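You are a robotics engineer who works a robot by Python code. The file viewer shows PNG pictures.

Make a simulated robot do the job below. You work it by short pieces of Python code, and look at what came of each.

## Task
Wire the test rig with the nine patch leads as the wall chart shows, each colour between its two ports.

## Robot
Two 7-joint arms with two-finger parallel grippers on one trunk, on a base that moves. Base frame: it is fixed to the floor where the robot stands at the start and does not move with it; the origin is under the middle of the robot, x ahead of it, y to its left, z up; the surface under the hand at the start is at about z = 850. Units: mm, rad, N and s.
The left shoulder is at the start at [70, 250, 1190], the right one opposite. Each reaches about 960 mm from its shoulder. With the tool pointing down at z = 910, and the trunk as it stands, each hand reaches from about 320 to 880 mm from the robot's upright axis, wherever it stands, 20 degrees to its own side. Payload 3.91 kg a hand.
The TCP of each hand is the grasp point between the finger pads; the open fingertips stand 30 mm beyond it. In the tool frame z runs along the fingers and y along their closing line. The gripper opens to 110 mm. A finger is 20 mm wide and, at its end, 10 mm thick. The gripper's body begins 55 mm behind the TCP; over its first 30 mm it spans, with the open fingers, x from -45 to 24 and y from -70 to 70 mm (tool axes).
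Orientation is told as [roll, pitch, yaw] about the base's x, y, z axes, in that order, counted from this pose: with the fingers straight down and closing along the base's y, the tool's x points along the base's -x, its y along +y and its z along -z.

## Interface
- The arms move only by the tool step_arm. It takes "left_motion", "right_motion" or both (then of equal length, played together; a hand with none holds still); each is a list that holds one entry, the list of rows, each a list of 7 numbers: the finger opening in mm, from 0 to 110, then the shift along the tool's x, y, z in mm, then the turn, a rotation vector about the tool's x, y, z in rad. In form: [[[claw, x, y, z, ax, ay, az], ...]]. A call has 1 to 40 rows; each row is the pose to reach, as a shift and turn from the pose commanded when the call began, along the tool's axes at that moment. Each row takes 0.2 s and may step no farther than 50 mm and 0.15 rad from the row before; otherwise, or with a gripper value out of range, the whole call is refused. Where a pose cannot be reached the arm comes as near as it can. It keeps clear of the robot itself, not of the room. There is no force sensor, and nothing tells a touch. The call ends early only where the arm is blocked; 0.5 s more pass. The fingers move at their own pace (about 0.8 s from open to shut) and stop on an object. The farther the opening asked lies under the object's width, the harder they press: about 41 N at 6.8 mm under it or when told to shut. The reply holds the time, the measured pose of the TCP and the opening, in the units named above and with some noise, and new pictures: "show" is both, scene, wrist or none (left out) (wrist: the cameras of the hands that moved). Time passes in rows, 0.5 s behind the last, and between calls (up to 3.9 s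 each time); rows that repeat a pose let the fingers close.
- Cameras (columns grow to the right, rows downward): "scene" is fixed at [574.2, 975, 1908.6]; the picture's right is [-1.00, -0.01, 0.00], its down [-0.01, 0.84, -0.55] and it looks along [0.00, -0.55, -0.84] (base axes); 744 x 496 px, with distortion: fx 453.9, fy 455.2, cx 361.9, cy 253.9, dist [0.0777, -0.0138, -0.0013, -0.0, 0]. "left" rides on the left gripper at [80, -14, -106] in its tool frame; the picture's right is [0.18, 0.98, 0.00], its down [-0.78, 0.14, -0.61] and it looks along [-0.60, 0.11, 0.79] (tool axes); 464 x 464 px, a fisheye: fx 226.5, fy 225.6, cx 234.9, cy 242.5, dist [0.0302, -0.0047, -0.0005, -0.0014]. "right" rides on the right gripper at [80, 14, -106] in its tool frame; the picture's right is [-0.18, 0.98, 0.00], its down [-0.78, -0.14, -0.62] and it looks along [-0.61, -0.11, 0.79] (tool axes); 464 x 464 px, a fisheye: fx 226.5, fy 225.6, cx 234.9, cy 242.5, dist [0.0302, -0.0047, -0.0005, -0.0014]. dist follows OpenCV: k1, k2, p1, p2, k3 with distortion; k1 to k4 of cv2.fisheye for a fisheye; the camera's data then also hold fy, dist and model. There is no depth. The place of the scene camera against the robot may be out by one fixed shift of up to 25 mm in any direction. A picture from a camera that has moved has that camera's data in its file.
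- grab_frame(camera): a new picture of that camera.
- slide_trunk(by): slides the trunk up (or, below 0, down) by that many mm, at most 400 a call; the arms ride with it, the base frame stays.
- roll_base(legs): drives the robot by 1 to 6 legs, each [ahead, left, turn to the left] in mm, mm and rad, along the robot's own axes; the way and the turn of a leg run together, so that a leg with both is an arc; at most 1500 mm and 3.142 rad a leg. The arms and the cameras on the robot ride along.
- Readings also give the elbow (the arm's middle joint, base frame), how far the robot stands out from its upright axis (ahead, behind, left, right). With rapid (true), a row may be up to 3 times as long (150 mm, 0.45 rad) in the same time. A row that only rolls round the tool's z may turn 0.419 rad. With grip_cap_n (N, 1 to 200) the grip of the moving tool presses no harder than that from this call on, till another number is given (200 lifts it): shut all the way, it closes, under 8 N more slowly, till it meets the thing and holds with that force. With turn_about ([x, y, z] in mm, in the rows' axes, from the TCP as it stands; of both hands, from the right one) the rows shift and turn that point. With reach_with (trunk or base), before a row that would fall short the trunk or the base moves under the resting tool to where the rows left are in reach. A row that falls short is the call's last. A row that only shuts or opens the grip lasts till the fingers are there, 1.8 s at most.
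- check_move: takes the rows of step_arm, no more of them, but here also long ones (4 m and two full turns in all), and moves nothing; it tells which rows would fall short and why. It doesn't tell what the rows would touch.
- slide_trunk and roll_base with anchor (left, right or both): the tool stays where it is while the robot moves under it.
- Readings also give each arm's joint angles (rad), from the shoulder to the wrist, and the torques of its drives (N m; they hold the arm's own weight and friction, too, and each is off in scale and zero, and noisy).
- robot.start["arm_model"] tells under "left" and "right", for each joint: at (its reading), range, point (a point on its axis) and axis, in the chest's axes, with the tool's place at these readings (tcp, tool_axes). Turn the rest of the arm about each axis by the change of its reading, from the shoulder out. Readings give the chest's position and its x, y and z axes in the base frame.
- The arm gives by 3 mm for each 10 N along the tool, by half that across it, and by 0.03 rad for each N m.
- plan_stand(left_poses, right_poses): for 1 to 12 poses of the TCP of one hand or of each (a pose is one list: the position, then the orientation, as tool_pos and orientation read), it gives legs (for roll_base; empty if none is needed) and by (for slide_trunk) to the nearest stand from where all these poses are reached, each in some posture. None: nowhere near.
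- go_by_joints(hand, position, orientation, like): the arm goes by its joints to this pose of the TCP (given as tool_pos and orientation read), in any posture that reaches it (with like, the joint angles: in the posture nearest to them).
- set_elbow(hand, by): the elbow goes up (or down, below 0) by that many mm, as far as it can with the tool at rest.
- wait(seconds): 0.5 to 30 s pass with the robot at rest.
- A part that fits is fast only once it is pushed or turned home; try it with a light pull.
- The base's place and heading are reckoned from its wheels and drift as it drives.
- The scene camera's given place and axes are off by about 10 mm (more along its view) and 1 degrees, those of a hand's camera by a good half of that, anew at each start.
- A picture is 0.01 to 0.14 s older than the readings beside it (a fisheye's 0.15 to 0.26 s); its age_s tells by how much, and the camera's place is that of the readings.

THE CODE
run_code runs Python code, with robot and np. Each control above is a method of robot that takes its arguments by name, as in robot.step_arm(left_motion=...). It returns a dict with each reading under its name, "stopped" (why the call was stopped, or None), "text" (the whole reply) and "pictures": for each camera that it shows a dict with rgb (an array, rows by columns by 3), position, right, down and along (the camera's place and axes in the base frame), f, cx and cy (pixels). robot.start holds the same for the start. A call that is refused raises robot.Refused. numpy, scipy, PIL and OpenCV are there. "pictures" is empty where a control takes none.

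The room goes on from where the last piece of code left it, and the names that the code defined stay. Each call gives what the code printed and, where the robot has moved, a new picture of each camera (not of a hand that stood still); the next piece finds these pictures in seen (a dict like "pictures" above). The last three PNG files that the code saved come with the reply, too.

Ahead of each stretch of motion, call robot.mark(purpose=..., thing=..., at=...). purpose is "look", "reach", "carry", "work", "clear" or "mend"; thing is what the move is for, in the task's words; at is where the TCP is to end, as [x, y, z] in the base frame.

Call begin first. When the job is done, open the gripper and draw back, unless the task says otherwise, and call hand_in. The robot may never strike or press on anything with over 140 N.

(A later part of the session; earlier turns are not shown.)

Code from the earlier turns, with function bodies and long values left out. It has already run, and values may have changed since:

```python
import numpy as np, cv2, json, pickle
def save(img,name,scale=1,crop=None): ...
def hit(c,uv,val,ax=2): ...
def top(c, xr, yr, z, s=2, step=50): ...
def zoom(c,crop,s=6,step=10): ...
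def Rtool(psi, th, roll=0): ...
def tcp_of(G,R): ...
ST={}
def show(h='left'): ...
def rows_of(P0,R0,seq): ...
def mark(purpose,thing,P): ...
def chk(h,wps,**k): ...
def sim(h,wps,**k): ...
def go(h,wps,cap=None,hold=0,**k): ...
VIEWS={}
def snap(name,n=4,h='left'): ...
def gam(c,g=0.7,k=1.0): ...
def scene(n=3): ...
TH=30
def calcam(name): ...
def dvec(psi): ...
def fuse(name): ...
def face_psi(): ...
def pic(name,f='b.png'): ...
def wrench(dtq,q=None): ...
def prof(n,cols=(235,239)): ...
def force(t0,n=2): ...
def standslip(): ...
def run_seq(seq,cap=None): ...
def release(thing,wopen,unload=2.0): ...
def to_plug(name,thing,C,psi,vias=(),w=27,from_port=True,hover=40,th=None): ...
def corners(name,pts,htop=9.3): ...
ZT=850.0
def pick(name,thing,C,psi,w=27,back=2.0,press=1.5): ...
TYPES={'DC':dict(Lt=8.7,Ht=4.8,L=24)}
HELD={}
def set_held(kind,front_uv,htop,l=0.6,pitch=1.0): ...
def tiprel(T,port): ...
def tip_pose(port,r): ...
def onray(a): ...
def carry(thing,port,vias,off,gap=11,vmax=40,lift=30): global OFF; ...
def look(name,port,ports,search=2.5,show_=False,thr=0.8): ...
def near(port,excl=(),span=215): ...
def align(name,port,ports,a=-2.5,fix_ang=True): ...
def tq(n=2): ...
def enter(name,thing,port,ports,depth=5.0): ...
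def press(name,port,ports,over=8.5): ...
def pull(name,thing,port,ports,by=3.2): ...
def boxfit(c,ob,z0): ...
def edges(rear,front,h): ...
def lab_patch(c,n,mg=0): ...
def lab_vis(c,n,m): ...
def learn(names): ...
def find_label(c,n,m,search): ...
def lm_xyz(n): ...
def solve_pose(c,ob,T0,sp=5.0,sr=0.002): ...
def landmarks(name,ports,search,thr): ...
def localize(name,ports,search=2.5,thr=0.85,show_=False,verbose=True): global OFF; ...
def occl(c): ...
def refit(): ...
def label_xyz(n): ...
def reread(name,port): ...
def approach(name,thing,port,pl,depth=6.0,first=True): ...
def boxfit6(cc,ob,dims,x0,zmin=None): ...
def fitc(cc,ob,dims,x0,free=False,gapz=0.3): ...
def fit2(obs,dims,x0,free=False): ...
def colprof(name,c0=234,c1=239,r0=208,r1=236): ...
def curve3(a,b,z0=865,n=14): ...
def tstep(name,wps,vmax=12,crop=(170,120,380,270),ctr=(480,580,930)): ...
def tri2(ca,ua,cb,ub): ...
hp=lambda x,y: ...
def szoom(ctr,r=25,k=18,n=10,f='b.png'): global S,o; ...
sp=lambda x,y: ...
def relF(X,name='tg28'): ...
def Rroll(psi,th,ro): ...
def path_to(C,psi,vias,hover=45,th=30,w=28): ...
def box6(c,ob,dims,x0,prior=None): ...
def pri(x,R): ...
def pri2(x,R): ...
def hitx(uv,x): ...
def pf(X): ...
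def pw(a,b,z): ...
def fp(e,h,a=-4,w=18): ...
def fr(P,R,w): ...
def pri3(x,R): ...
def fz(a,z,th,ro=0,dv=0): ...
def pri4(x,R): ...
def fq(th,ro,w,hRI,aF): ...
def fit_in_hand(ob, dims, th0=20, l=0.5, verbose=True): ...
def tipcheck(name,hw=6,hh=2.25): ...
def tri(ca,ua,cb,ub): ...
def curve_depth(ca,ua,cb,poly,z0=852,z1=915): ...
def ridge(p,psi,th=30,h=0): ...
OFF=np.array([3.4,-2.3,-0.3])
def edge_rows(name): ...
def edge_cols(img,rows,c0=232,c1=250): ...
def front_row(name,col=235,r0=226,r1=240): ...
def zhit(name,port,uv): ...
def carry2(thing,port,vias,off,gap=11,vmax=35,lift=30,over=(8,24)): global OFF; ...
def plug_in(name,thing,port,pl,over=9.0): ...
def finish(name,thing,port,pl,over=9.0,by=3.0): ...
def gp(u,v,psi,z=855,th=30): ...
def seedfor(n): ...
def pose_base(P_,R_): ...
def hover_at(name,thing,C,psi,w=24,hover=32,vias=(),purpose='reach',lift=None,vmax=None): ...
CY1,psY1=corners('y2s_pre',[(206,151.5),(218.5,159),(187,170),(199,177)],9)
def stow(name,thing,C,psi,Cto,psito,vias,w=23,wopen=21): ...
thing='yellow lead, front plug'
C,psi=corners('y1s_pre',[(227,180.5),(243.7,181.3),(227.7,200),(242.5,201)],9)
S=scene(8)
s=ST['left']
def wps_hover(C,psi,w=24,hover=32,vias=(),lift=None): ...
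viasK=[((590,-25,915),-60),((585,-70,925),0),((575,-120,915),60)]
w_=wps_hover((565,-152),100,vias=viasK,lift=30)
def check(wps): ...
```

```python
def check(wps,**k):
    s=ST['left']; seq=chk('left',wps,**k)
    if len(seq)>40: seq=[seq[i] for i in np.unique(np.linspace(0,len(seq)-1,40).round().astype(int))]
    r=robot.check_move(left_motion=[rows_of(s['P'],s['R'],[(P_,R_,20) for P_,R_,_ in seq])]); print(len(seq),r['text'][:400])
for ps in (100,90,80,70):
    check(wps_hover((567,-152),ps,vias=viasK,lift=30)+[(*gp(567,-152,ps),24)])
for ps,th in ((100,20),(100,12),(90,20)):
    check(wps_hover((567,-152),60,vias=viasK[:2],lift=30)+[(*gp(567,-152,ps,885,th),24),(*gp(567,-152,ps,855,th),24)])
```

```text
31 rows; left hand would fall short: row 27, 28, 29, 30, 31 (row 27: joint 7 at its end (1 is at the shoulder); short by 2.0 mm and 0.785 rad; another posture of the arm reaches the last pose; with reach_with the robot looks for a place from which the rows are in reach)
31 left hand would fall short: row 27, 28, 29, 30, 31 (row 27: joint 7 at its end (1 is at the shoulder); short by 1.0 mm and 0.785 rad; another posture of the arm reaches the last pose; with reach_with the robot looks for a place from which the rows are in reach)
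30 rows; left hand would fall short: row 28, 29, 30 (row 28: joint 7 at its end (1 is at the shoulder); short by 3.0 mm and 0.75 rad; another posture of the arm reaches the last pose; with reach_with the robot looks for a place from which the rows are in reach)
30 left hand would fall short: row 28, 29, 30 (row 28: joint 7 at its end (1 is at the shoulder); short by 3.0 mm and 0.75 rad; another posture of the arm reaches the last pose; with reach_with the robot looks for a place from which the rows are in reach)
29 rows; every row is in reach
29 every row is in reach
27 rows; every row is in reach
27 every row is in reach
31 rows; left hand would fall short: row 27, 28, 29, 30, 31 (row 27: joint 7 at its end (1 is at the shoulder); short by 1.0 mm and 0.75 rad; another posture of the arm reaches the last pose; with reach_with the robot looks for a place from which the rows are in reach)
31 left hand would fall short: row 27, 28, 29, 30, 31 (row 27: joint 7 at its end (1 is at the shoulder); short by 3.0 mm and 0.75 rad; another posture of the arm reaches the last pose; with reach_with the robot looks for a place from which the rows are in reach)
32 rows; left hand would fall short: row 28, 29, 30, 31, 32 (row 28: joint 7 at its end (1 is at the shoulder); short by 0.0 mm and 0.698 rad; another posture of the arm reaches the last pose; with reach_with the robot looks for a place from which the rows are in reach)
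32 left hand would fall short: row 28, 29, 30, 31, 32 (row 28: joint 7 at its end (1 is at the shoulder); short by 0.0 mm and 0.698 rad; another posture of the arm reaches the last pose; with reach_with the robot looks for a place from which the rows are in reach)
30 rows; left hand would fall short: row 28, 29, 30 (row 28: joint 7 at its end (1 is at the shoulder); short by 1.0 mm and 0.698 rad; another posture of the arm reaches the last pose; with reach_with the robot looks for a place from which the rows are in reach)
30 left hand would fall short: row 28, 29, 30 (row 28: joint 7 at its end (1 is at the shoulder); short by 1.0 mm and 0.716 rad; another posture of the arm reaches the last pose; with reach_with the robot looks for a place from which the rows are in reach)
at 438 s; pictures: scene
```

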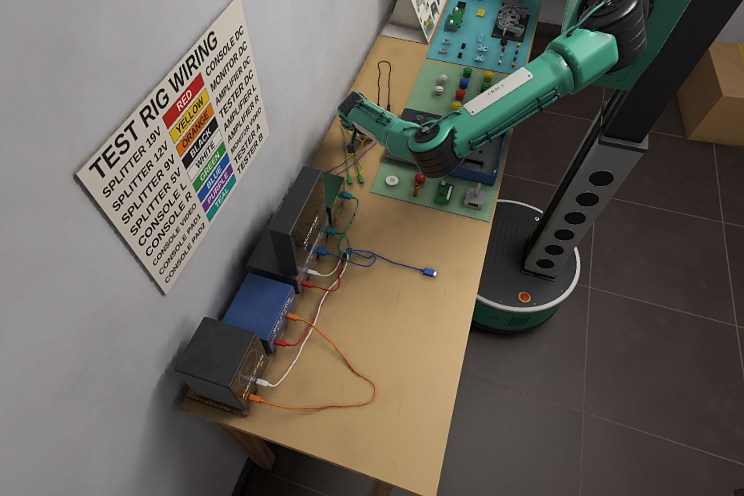

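```python
thing='black lead, splitter plug'
s=ST['left']; Rv=Rtool(-55,30); Rw=Rtool(0,30)
mark('reach',thing,gp(567,-152,100)[0])
go('left',[(s['P']+[0,0,32],s['R'],None,18),(tcp_of([590,-20,920],Rv),Rv,24),(tcp_of([585,-65,930],Rw),Rw,24)]); show()
c=snap('weave2',6); fuse('weave2')
for ps in (104,98,92):
    check(wps_hover((567,-152),ps,vias=viasK[2:])+[(*gp(567,-152,ps),24)])
    check(wps_hover((602,-141),ps,vias=viasK[2:])+[(*gp(602,-141,ps),24)])
S=scene(10); save(top(gam(S),(480,740),(-200,260),ZT+3,2.5,20),'b.png')
save(top(gam(calcam('weave2'),0.6),(500,740),(-200,200),ZT+3,2.8,20),'a.png')
```

```text
left t 441.5 P [569.5 -63.6 954. ] G [584.4 -63.4 928. ] psi,th,roll [ 0.17 29.74  0.3 ] w 23.7 q [ 0.92  0.52 -1.39  1.83  0.49 -1.41  1.3 ] el [ 344.  283. 1138.] chest z 1349.0
17 rows; every row is in reach
17 every row is in reach
17 rows; every row is in reach
17 every row is in reach
16 rows; every row is in reach
16 every row is in reach
16 rows; every row is in reach
16 every row is in reach
16 rows; every row is in reach
16 every row is in reach
16 rows; every row is in reach
16 every row is in reach
at 442 s; pictures: scene, left, b.png, a.png
```

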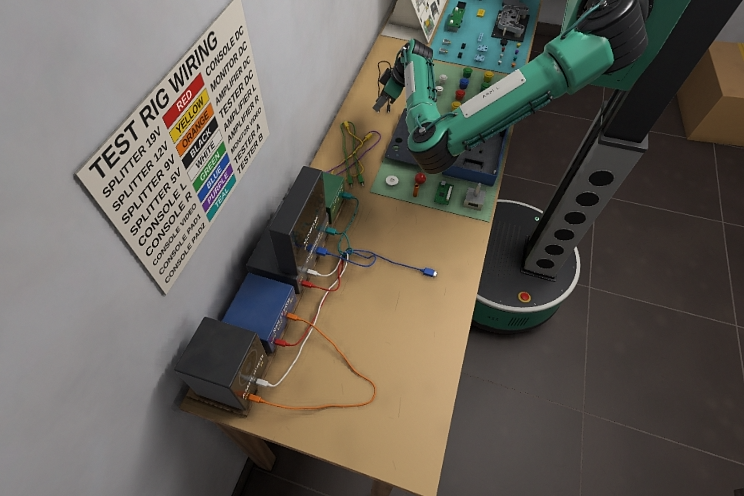

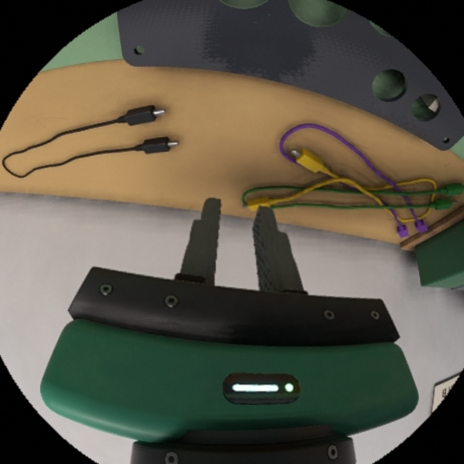

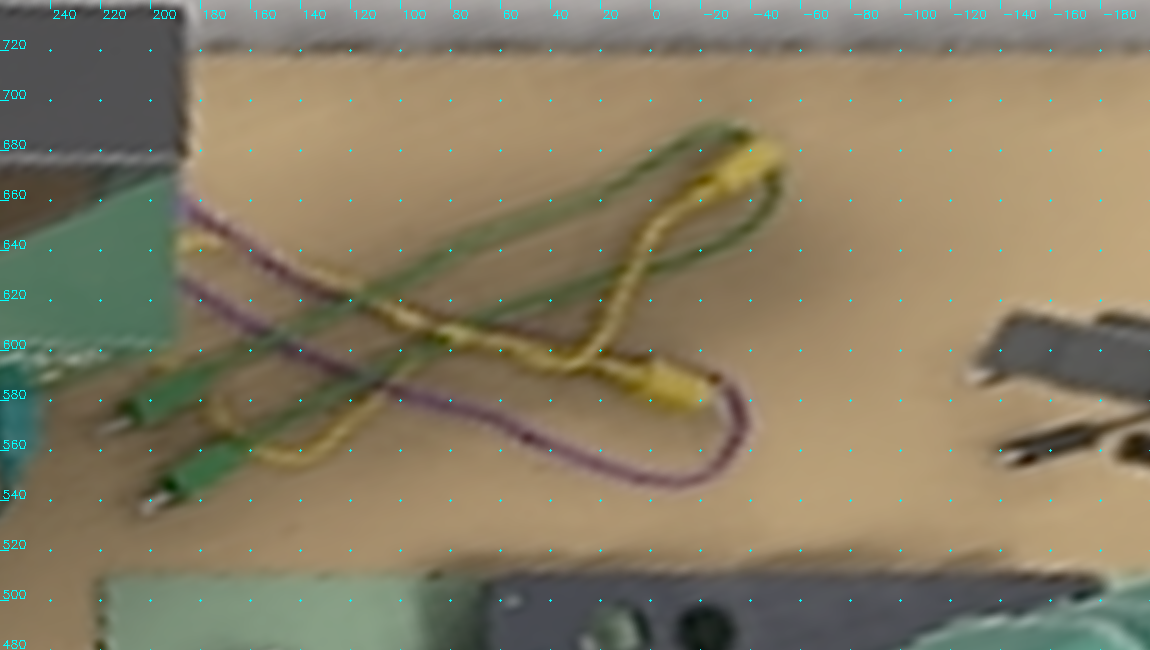

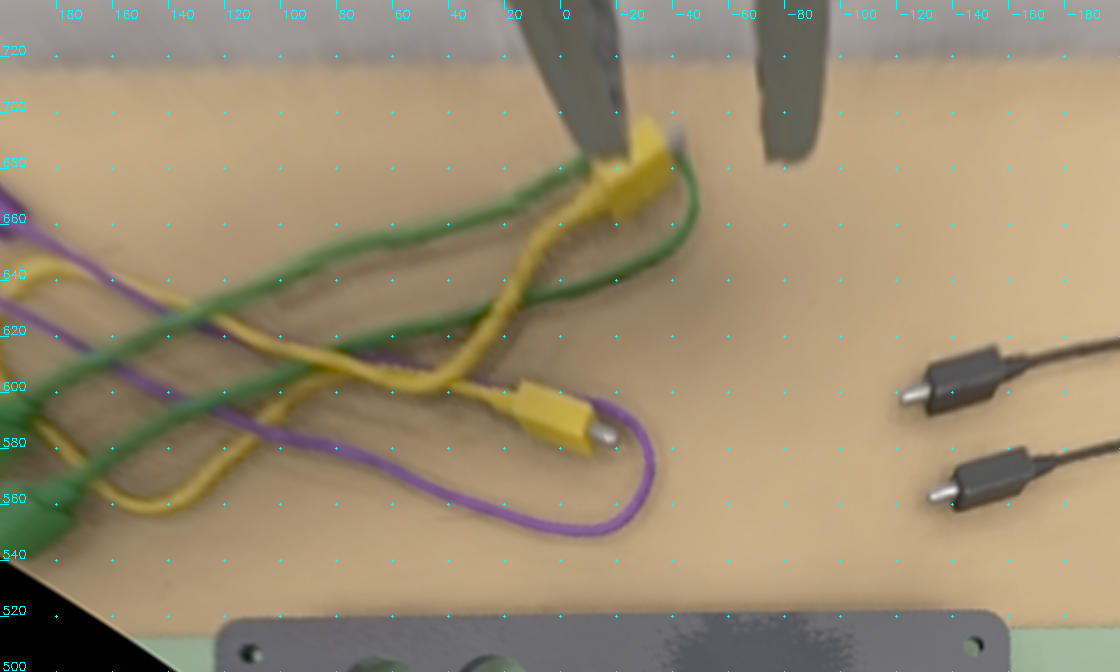

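```python
import inspect
S=scene(8)
save(top(gam(S),(140,740),(-480,520),852,1.3,50),'a.png')
c=snap('k0',4); save(zoom(gam(c,0.6),(0,0,464,464),2.2,50),'b.png')
show(); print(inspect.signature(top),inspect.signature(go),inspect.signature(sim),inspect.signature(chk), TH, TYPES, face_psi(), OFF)
```

```text
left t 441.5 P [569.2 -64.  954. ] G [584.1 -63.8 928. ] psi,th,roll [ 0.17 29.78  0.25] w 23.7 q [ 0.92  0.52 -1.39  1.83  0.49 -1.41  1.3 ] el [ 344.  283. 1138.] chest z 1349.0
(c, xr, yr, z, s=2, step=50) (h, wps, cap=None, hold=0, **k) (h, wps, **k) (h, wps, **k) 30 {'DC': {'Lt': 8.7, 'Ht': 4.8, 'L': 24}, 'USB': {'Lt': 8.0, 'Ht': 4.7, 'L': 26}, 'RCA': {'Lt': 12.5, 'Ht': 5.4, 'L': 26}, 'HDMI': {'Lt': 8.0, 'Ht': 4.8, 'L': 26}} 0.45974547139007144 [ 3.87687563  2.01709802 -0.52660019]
at 442 s; pictures: a.png, b.png
```

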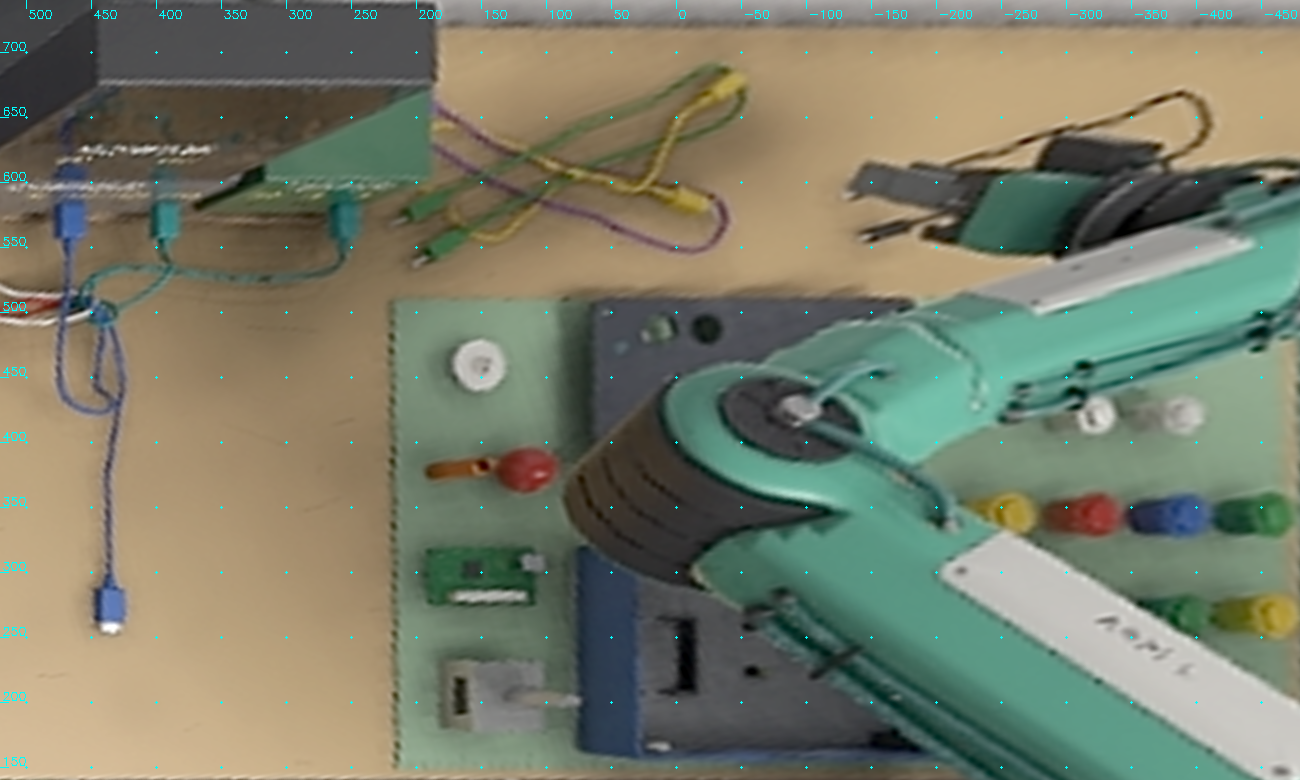

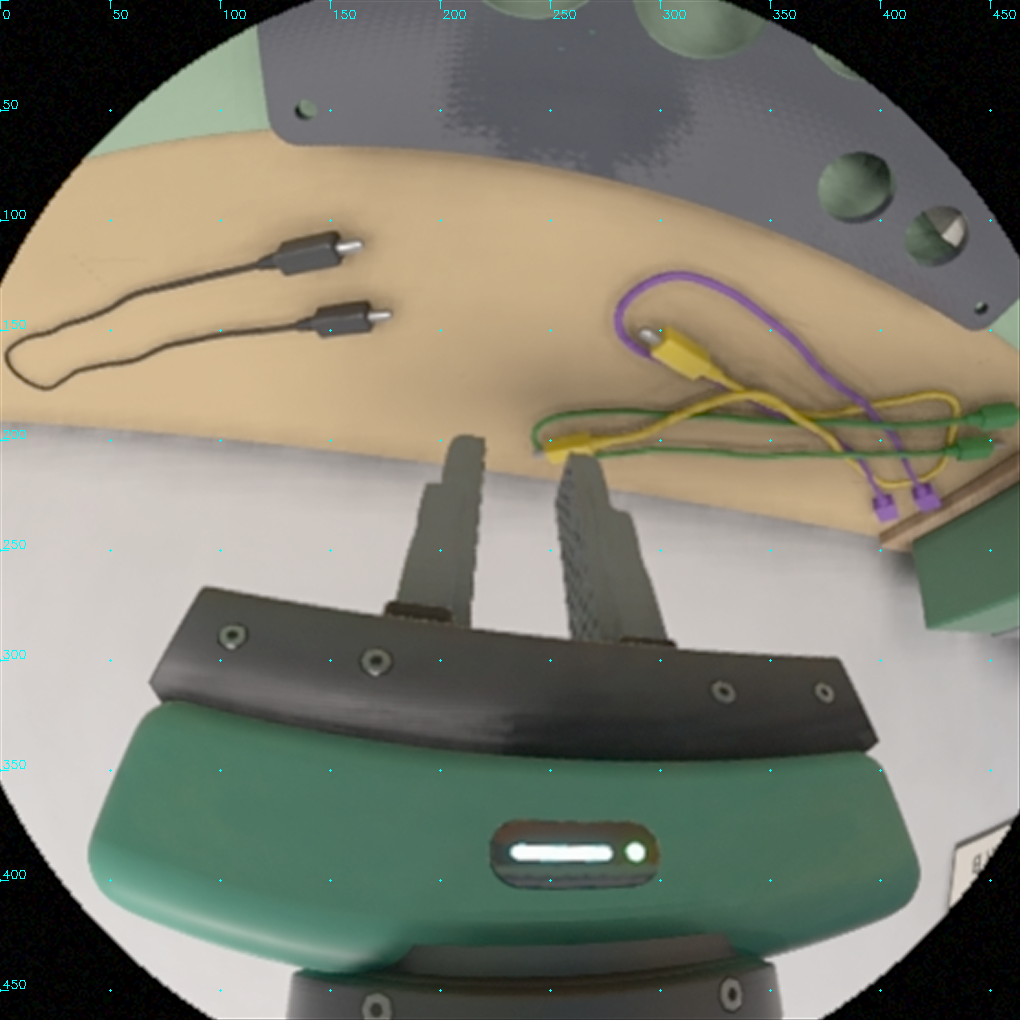

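```python
print(thing)
hover_at('k1',thing,(568,-152),104,w=24,hover=32,vias=[((575,-120,915),60)])
```

```text
black lead, splitter plug
sim rows 16 q end [ 0.91 -0.11 -1.19  0.96  0.59 -2.    2.74] min margin 0.01 err 0.0
left t 445.2 P [ 572.6 -169.4  912.4] G [ 569.  -154.8  886.4] psi,th,roll [103.39  30.08   0.15] w 23.7 q [ 0.9  -0.11 -1.17  0.98  0.56 -2.01  2.73] el [ 373.   36. 1108.] chest z 1350.0
at 446 s; pictures: scene, left, b.png
```

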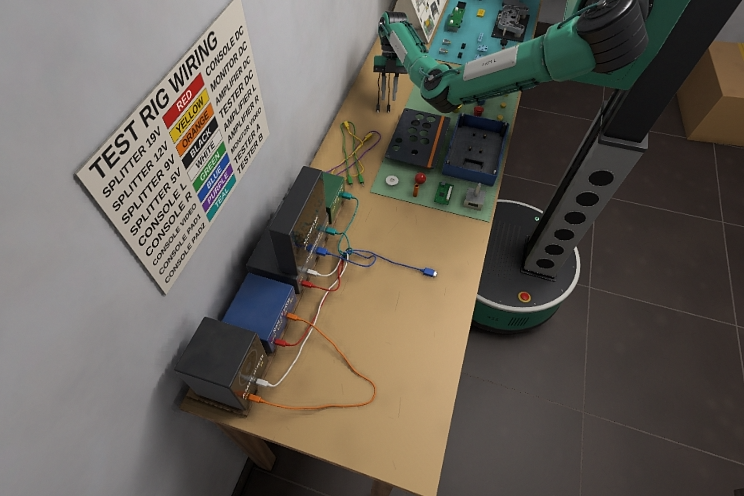

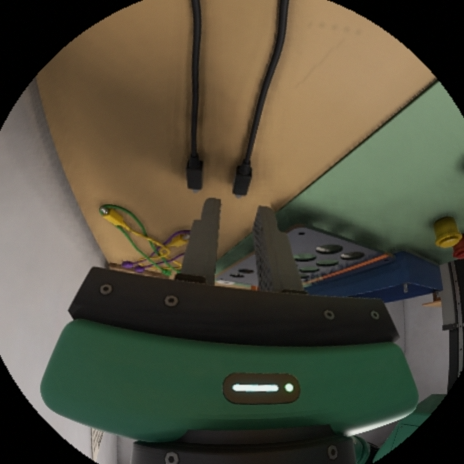

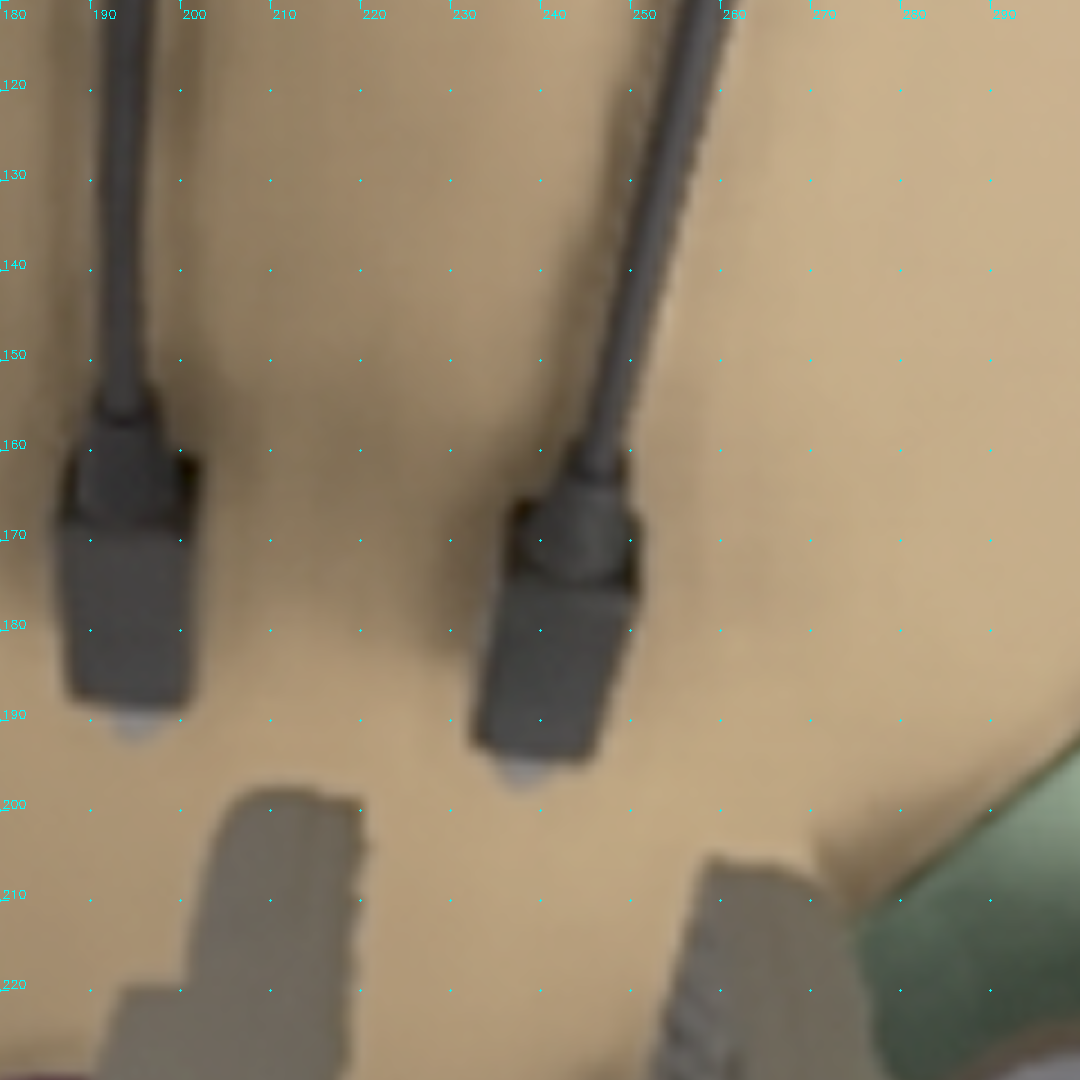

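```python
C,psi=corners('k1_pre',[(235.9,174.0),(251.0,176.0),(232.3,193.0),(245.8,195.2)],9.3)
C2,psi2=corners('k1_pre',[(186.2,168.6),(201.8,168.8),(187.4,188.0),(201.2,188.8)],9.3)
P_,R_=gp(C[0],C[1],psi); sim('left',[(P_,R_,23)]); check([(P_,R_,23)])
print([ (j['range']) for j in robot.start['arm_model']['left']['joints']] if 'joints' in robot.start['arm_model']['left'] else robot.start['arm_model']['left'].keys())
```

```text
C [ 567.9 -152.8  859.3] psi 106.8 L 24.7 W 10.8 11.0
C [ 602.2 -142.9  859.3] psi 104.9 L 24.7 W 11.4 11.3
sim rows 2 q end [ 0.87 -0.14 -1.16  0.86  0.55 -1.94  2.75] min margin 0.04 err 0.0
2 rows; every row is in reach
2 every row is in reach
dict_keys(['at', 'range', 'point', 'axis', 'slides', 'tcp', 'tool_axes'])
at 446 s; pictures: scene
```

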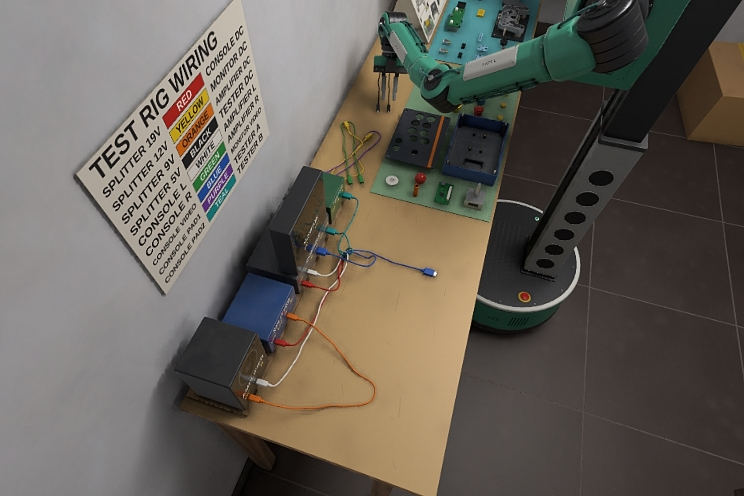

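```python
print(robot.start['arm_model']['left']['range'])
pick('k1',thing,C,105.5,w=23)
print(colprof('k1_grip').round(0))
```

```text
[[-1.15192, 2.96706], [-0.40143, 2.56563], [-2.56563, 2.56563], [0.03491, 2.51327], [-2.86234, 2.86234], [-2.00713, 2.00713], [-3.00197, 3.00197]]
left t 447.1 P [ 571.3 -167.9  881.1] G [ 567.6 -153.5  855.1] psi,th,roll [104.97  29.91  -0.3 ] w 23.5 q [ 0.87 -0.14 -1.17  0.89  0.53 -1.94  2.74] el [ 365.   26. 1103.] chest z 1348.0
F cmd [ 568.41 -154.77  853.5 ] F meas [ 567.59 -153.36  854.97] [105.03  29.99  -0.32] [19.22 -6.19  4.29  5.58  0.36  0.38  0.19]
grip [ 566.55 -155.01  855.27] [105.03  30.28  -0.13] w 10.6
[  7.   6.   6.   7.   5.   4.   8.  14.  20.  22.  22.  24.  25.  26.  28.  30.  32.  34.  36.  36.  36.  43.  69. 101. 108. 107. 107. 107.]
at 448 s; pictures: scene, left, a.png
```

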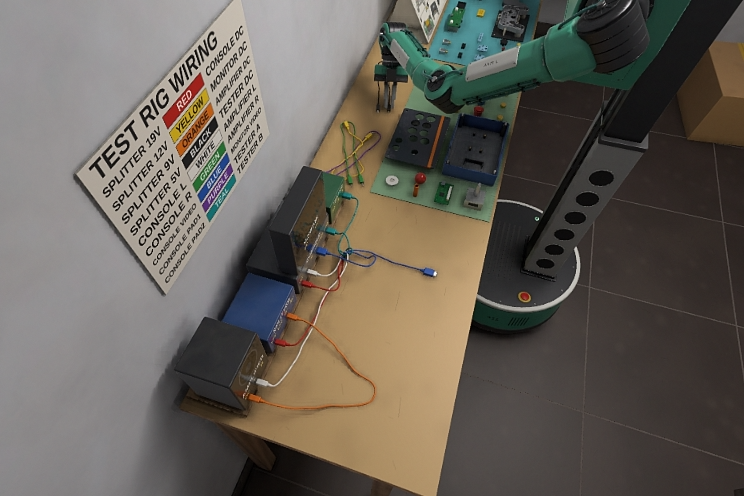

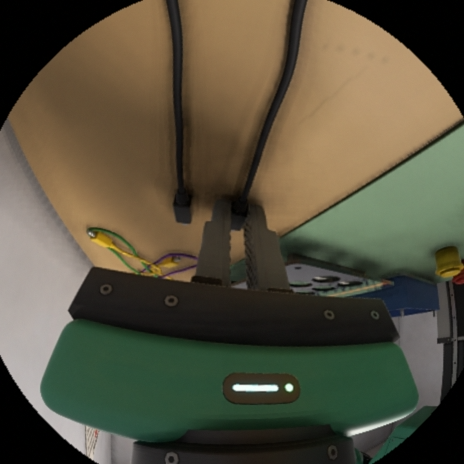

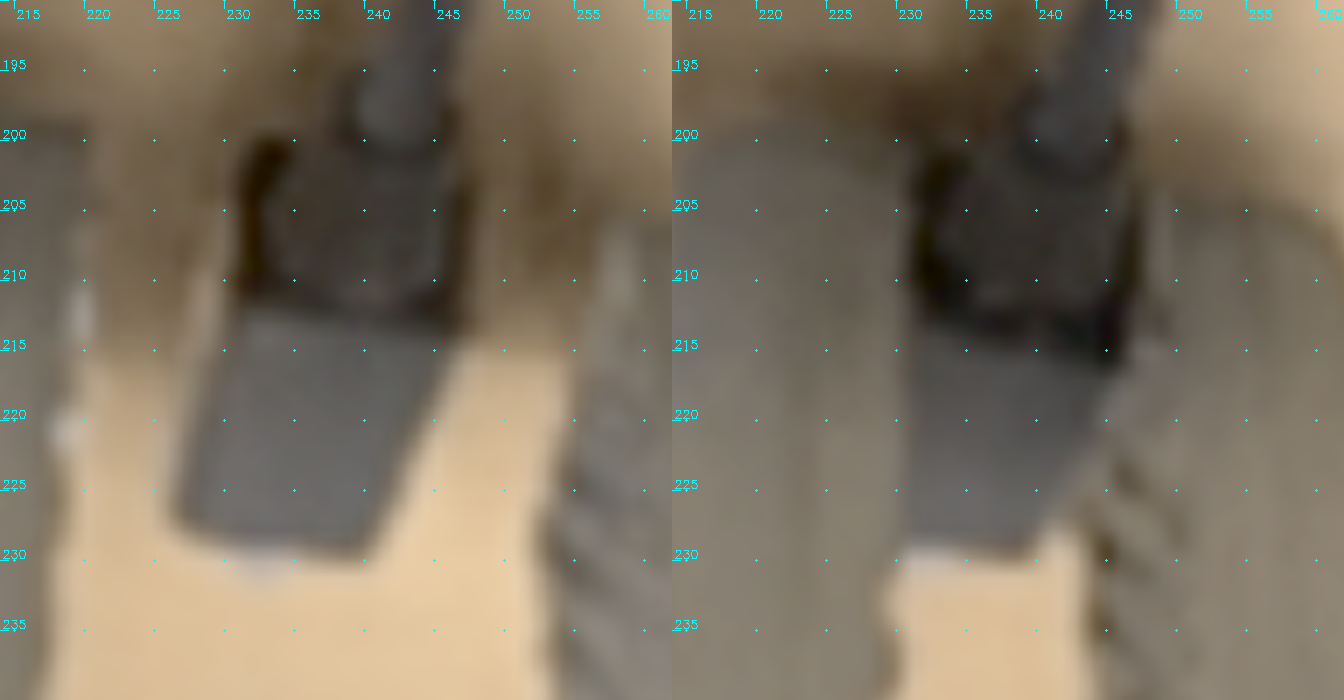

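```python
set_held('DC',(236,230.0),3.3,pitch=1)
fuse('k1_grip')
def W(F,psi,th,w=0,v=None):
    R=Rtool(psi,th); return (tcp_of(np.array(F,float),R),R,w) if v is None else (tcp_of(np.array(F,float),R),R,w,v)
s=ST['left']
wl=[(s['P']+[0,0,30],s['R'],0,20),W((570,-190,1000),95,30),W((570,-185,1200),65,42),W((565,-150,1380),30,60),W((555,-120,1470),15,70)]
wc=[W((540,200,1475),5,70),W((420,300,1470),0,70),W((400,310,1400),0,65),W((450,470,1150),0,45),W((535,640,950),0,31)]
sim('left',wl); sim('left',wl+wc); check(wl); check(wl+wc)
Pb,Rf=tip_pose('5V',onray(-11)); sim('left',wl+wc+[(Pb,Rf,0)]); check(wl+wc+[(Pb,Rf,0)])
```

```text
shoulder a 17.7 tip [26.45  0.6  -1.65] slope 0.47
sim rows 19 q end [ 2.42  0.27 -1.84  2.01  1.16 -1.64  1.92] min margin 0.00 err 10.8
sim rows 44 q end [ 1.11  1.4  -1.66  1.03  2.19 -0.61 -0.7 ] min margin 0.00 err 11.2
19 rows; every row is in reach
19 every row is in reach
44 rows; every row is in reach
40 every row is in reach
sim rows 46 q end [ 0.87  1.26 -1.46  0.8   2.31 -0.61 -0.86] min margin 0.00 err 11.1
46 rows; every row is in reach
40 every row is in reach
at 448 s; pictures: scene
```

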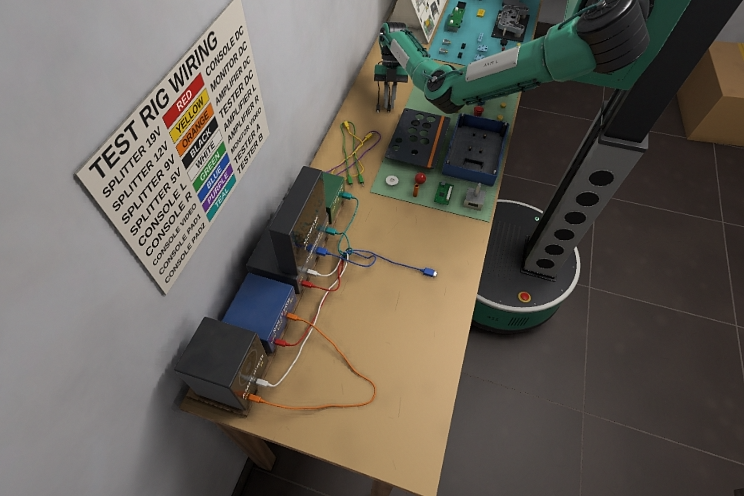

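```python
for a,b in [((85,30),(50,42)),((80,28),(40,40)),((70,28),(35,42))]:
    wl=[(s['P']+[0,0,25],s['R'],0,20),W((572,-185,980),*a),W((572,-185,1200),*b),W((565,-150,1380),15,60),W((555,-120,1470),5,70)]
    sim('left',wl)
```

```text
sim rows 19 q end [ 2.33  0.39 -1.75  2.09  1.05 -1.57  1.79] min margin 0.00 err 7.5
sim rows 19 q end [ 2.32  0.39 -1.74  2.09  1.04 -1.58  1.79] min margin 0.00 err 4.9
sim rows 20 q end [ 2.31  0.39 -1.73  2.09  1.04 -1.59  1.78] min margin 0.00 err 2.6
at 448 s; pictures: none, as the robot has not moved
```

```python
wl=[(s['P']+[0,0,22],s['R'],0,20),W((572,-185,970),65,27),W((572,-185,1200),28,42),W((565,-150,1380),12,60),W((555,-120,1470),5,70)]
sim('left',wl); check(wl)
mark('carry',thing,tip_pose('5V',[HELD['Lt'],0,0])[0]-OFF); go('left',wl,vmax=35); show()
S=scene(4); save(zoom(gam(S),(300,0,520,220),4.5,20),'a.png')
```

```text
sim rows 20 q end [ 2.3   0.39 -1.71  2.09  1.03 -1.6   1.77] min margin 0.00 err 0.4
20 rows; every row is in reach
20 every row is in reach
left t 453.7 P [ 524.3 -114.2 1476.9] G [ 552.4 -111.6 1466.7] psi,th,roll [ 5.43 70.08 -0.57] w 10.6 q [ 2.25  0.41 -1.66  2.11  1.   -1.66  1.77] el [ 351.  239. 1588.] chest z 1348.0
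at 454 s; pictures: scene, left, a.png
```

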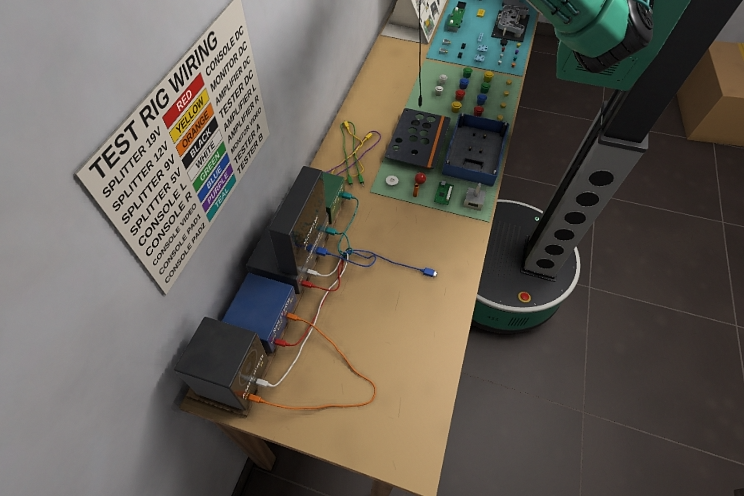

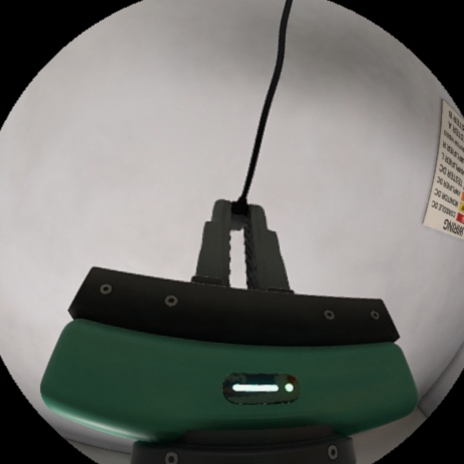

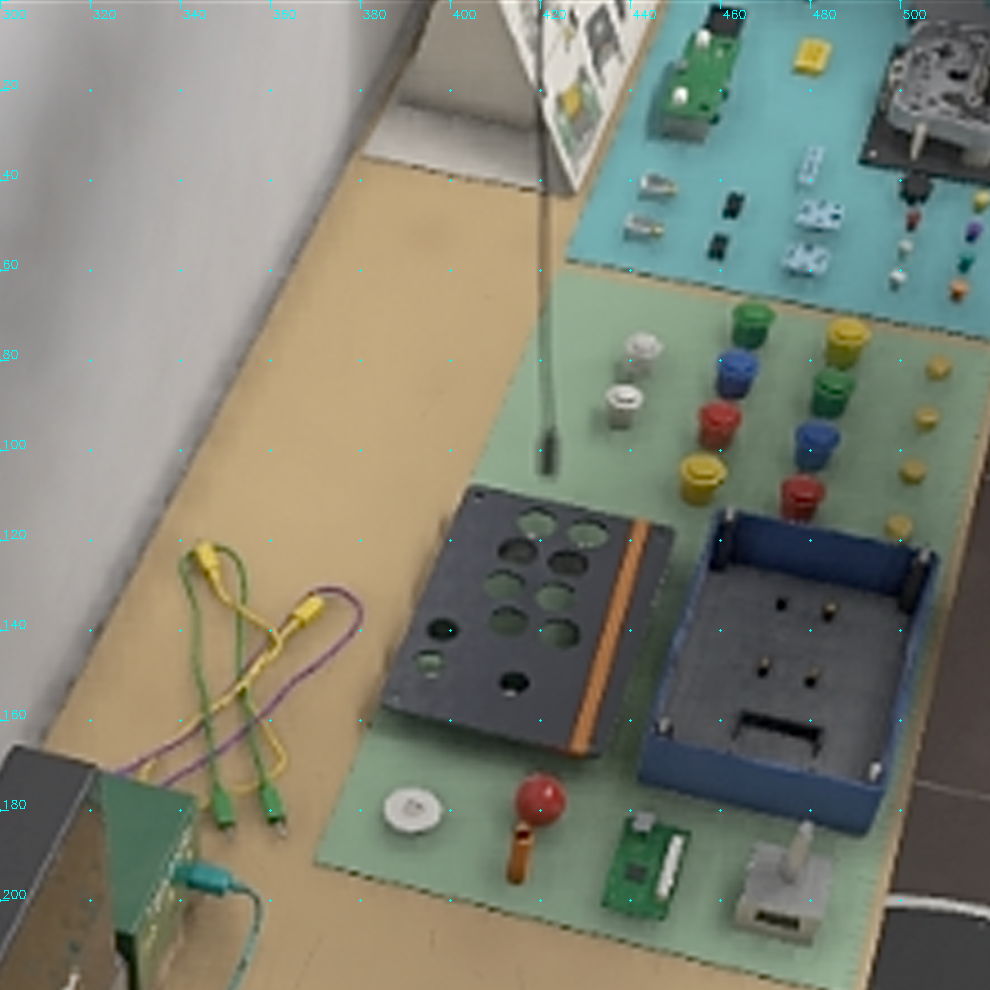

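```python
def hitv(c,uv,v):
    o_=c['position']; X=hit(c,[uv],850)[0]; d=X-o_; return o_+d*(v-o_[1])/d[1]
print(hitv(S,(421.7,107),-120),hitv(S,(421.7,107),-140))
c=snap('k1_hang',4); save(zoom(gam(c,0.55,1.2),(214,190,262,240),14,5),'a.png'); print(colprof('k1_hang').round(0))
```

```text
[ 442.03801334 -120.          919.91346418] [ 444.82662677 -140.          903.93183821]
[  5.   5.   6.   7.   5.   5.  17.  31.  33.  33.  34.  36.  38.  43.  46.  48.  50.  51.  52.  52.  52.  66. 116. 185. 204. 203. 201. 201.]
at 459 s; pictures: a.png
```

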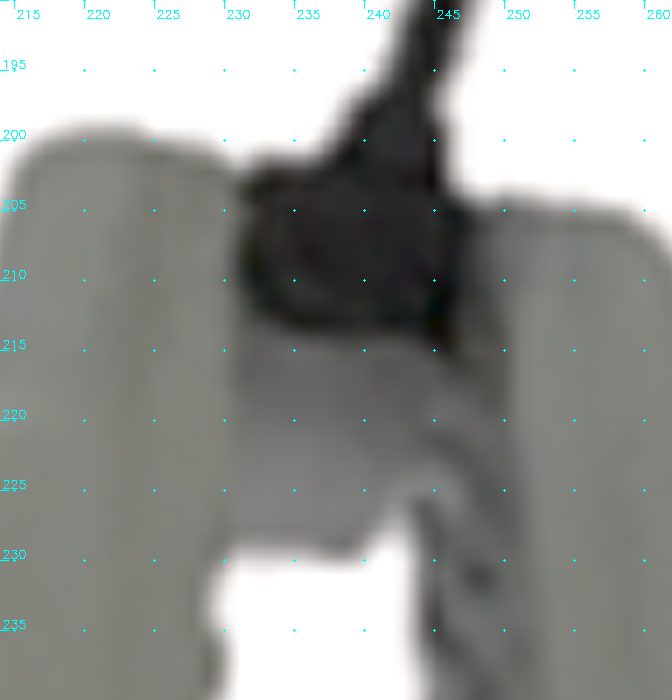

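```python
def carry3(thing,port,wps,off,gap=11,vmax=32,over=(8,24),do=True):
    global OFF
    off=np.array(off,float)
    Pa,Rf=tip_pose(port,onray(-gap-over[0])+[0,0,over[1]]); Pb,_=tip_pose(port,onray(-gap))
    wps=list(wps)+[(Pa-off,Rf,0),(Pb-off,Rf,0,11)]
    sim('left',wps,vmax=vmax)
    if not do: check(wps,vmax=vmax); return
    OFF=off
    mark('carry',thing,tip_pose(port,[HELD['Lt'],0,0])[0]-OFF); go('left',wps,vmax=vmax); show()
wc=[W((590,-50,1490),3,70),W((590,190,1490),0,70),W((505,320,1470),0,70),W((500,330,1405),0,67,0,22),W((495,470,1290),0,56),W((500,590,1100),0,40),W((520,640,970),0,31)]
carry3(thing,'5V',wc,(4,6,0),gap=16,do=False)
```

```text
sim rows 41 q end [ 0.76  1.3  -1.29  0.88  2.19 -0.61 -0.79] min margin 0.27 err 0.0
41 rows; every row is in reach
40 every row is in reach
at 459 s; pictures: scene
```

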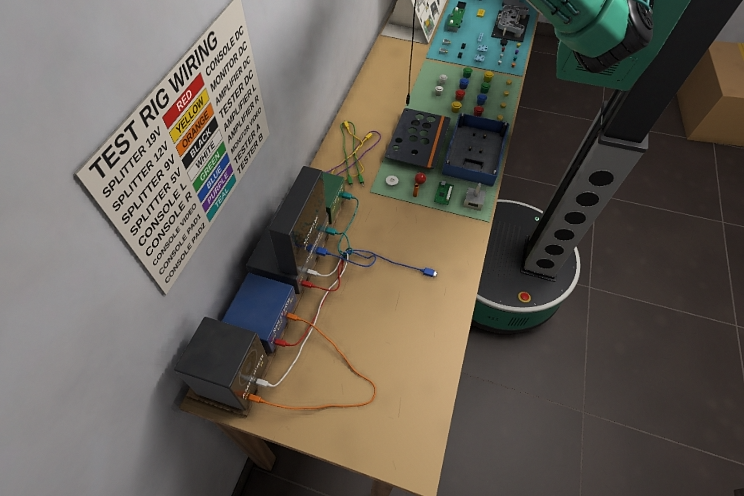

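```python
ims=[]
for i in range(10):
    c=scene(1); ims.append(zoom(gam(c),(390,60,440,120),4,0))
ims=[np.array(i) for i in ims]
save(np.vstack([np.hstack(ims[:5]),np.hstack(ims[5:])]),'a.png'); print(ST['t'])
```

```text
453.7
at 459 s; pictures: a.png
```

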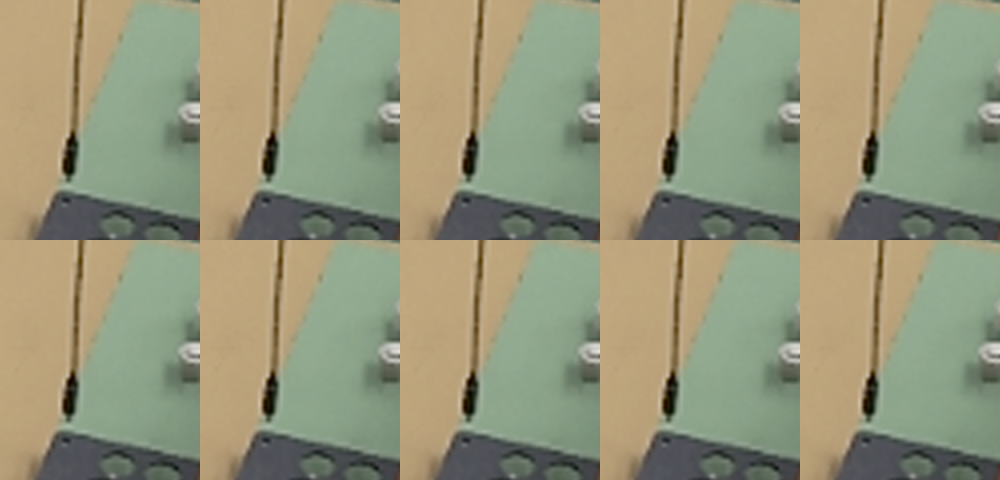

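```python
print(hitv(c,(407,105.5),-120))
wc=[W((580,-50,1490),3,70),W((575,190,1490),0,70),W((480,310,1470),0,70,0,24),W((470,325,1400),0,67,0,20),W((480,470,1290),0,56),W((495,590,1100),0,40),W((520,640,970),0,31)]
carry3(thing,'5V',wc,(4,6,0),gap=16)
pl=near('5V'); print(pl)
r=look('k1_a','5V',pl,8,True); pic('k1_a')
```

```text
[ 490.52390934 -120.          912.89293566]
sim rows 43 q end [ 0.76  1.3  -1.3   0.88  2.2  -0.61 -0.79] min margin 0.19 err 0.0
left t 468.9 P [524.9 647.4 921. ] G [540.4 647.4 895.3] psi,th,roll [ 0.11 31.05 -0.1 ] w 10.6 q [ 1.17  1.3  -1.92  0.91  2.53 -0.52 -0.92] el [ 171.  479. 1298.] chest z 1351.0
['ampR', '12V', 'conR', 'PAD1']
k1_a n 13 median 0.09 max 1.21 ['#monV'] OFF [ 4.6 -1.  -0. ] drot [-0.0003  0.0002  0.    ]
  tip [-10.43  -8.67   9.21] off ray [-8.67  4.34] ang [-0.28 31.06 -0.14] w 10.6
at 469 s; pictures: scene, left, ports.png, b.png
```

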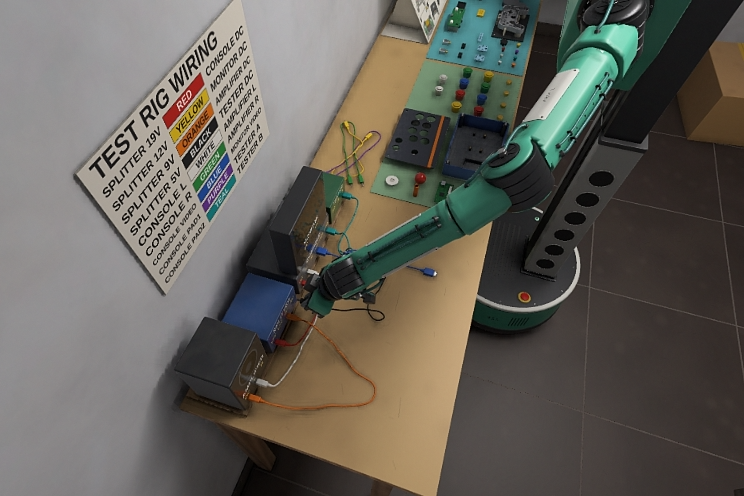

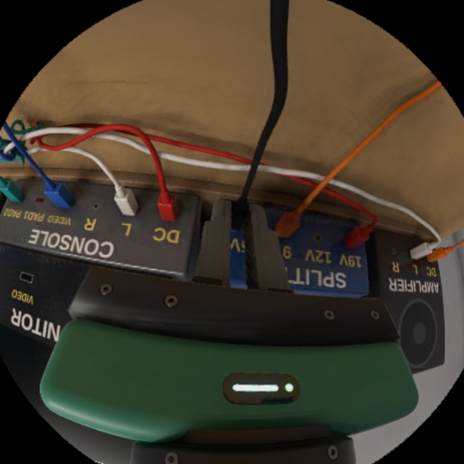

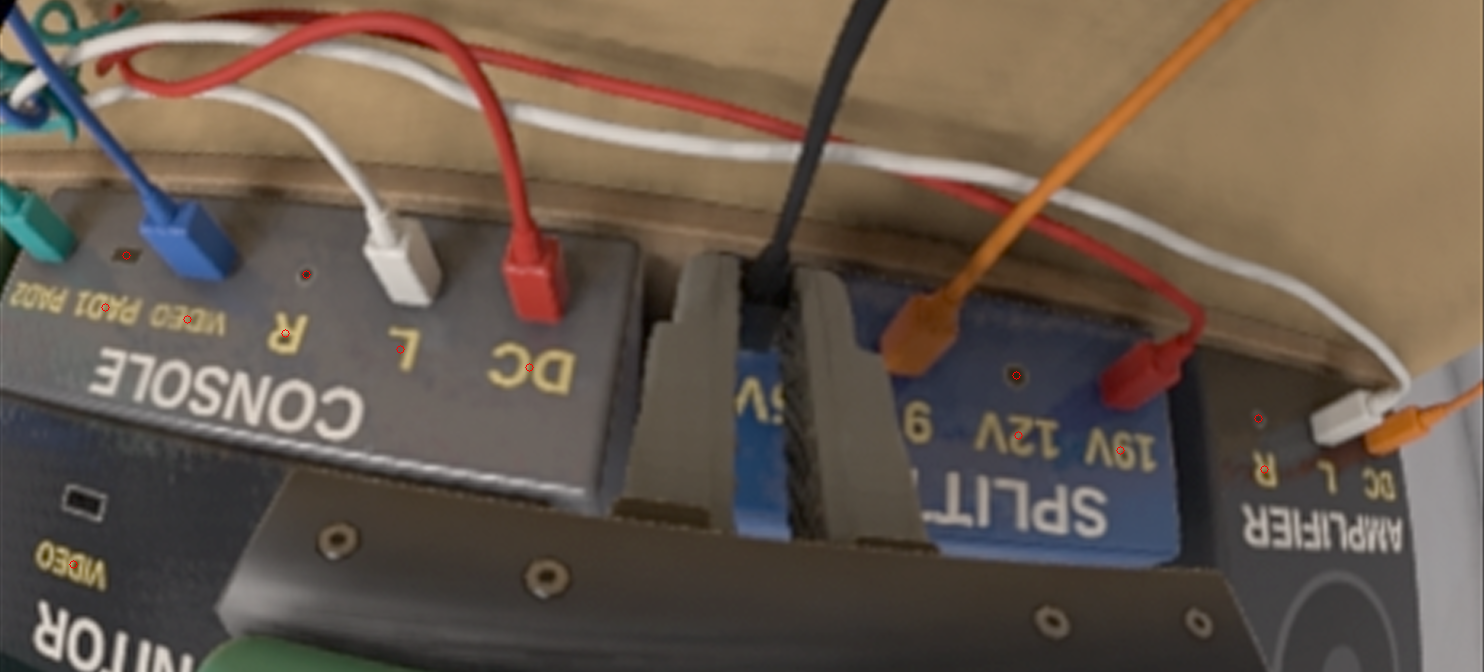

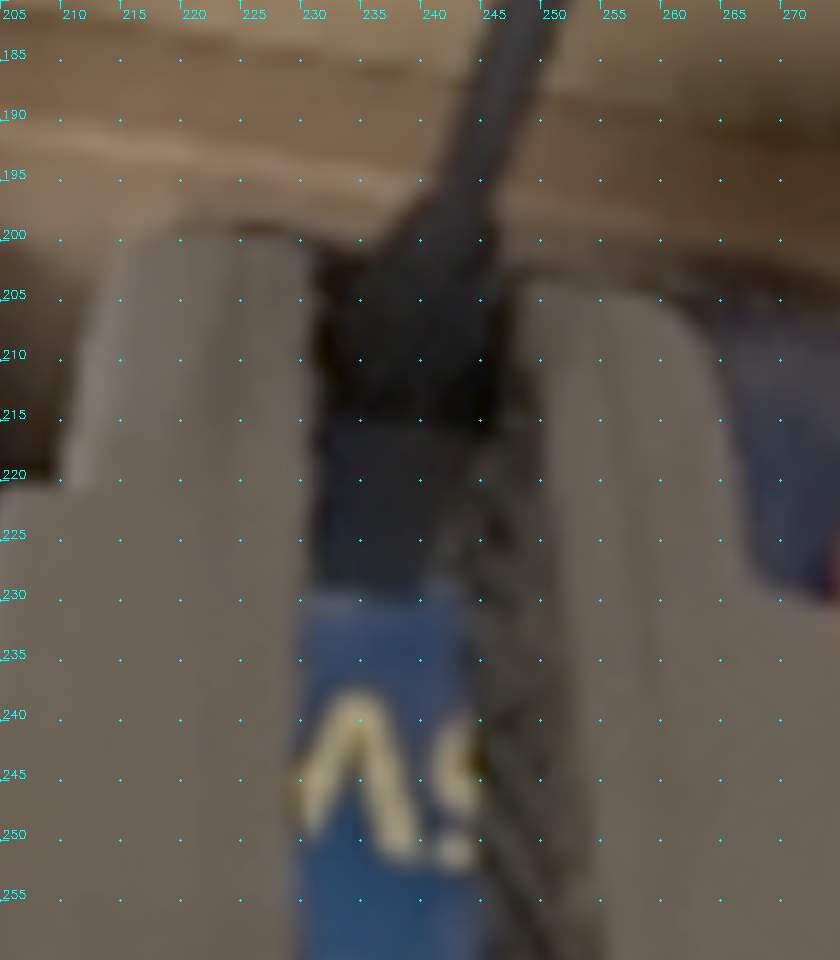

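```python
plug_in('k1',thing,'5V',pl)
```

```text
k1_b n 13 median 0.09 max 0.23 [] OFF [ 5.2  0.1 -0.6] drot [ 0.0002  0.0002 -0.0009]
  tip [-2.89 -0.12  0.29] off ray [-0.12 -1.06] ang [-0.32 31.02 -0.15] w 10.6
k1_b0 n 13 median 0.09 max 0.19 [] OFF [ 4.9 -1.1 -0.7] drot [-0.0002  0.     -0.0015]
  tip [-2.32  0.14  0.72] off ray [ 0.14 -0.37] ang [-0.44 31.04 -0.21] w 10.6
k1_c n 13 median 0.08 max 0.18 [] OFF [ 4.5  0.1 -0.3] drot [-0.0012  0.0001 -0.0005]
  tip [2.4  0.09 0.73] off ray [0.09 1.85] ang [-0.54 30.64 -0.23] w 10.6
  force [ 7.3  1.2 -1.1]
k1_d n 13 median 0.10 max 0.17 [] OFF [ 5.7 -0.4  0.6] drot [-0.0002 -0.      0.0003]
  tip [7.48 0.05 0.65] off ray [0.05 4.13] ang [-0.52 29.96 -0.29] w 10.6
  expected home 7.1 force [17.1  3.1  1.8]
k1_e n 13 median 0.08 max 0.19 [] OFF [ 5.5 -0.9 -0.4] drot [ 0.0006 -0.0001 -0.0023]
  tip [7.5  0.02 0.71] off ray [0.02 4.21] ang [-0.26 31.27 -0.09] w 10.6
  moved by 0.02 force [-3.2 -2.5  1.1]
HOLDS
True {'ampDC', '9V', 'conL', '19V', 'PAD2', 'conV', 'tB', 'ampL', '5V', 'conDC'}
at 477 s; pictures: scene, left, b.png
```

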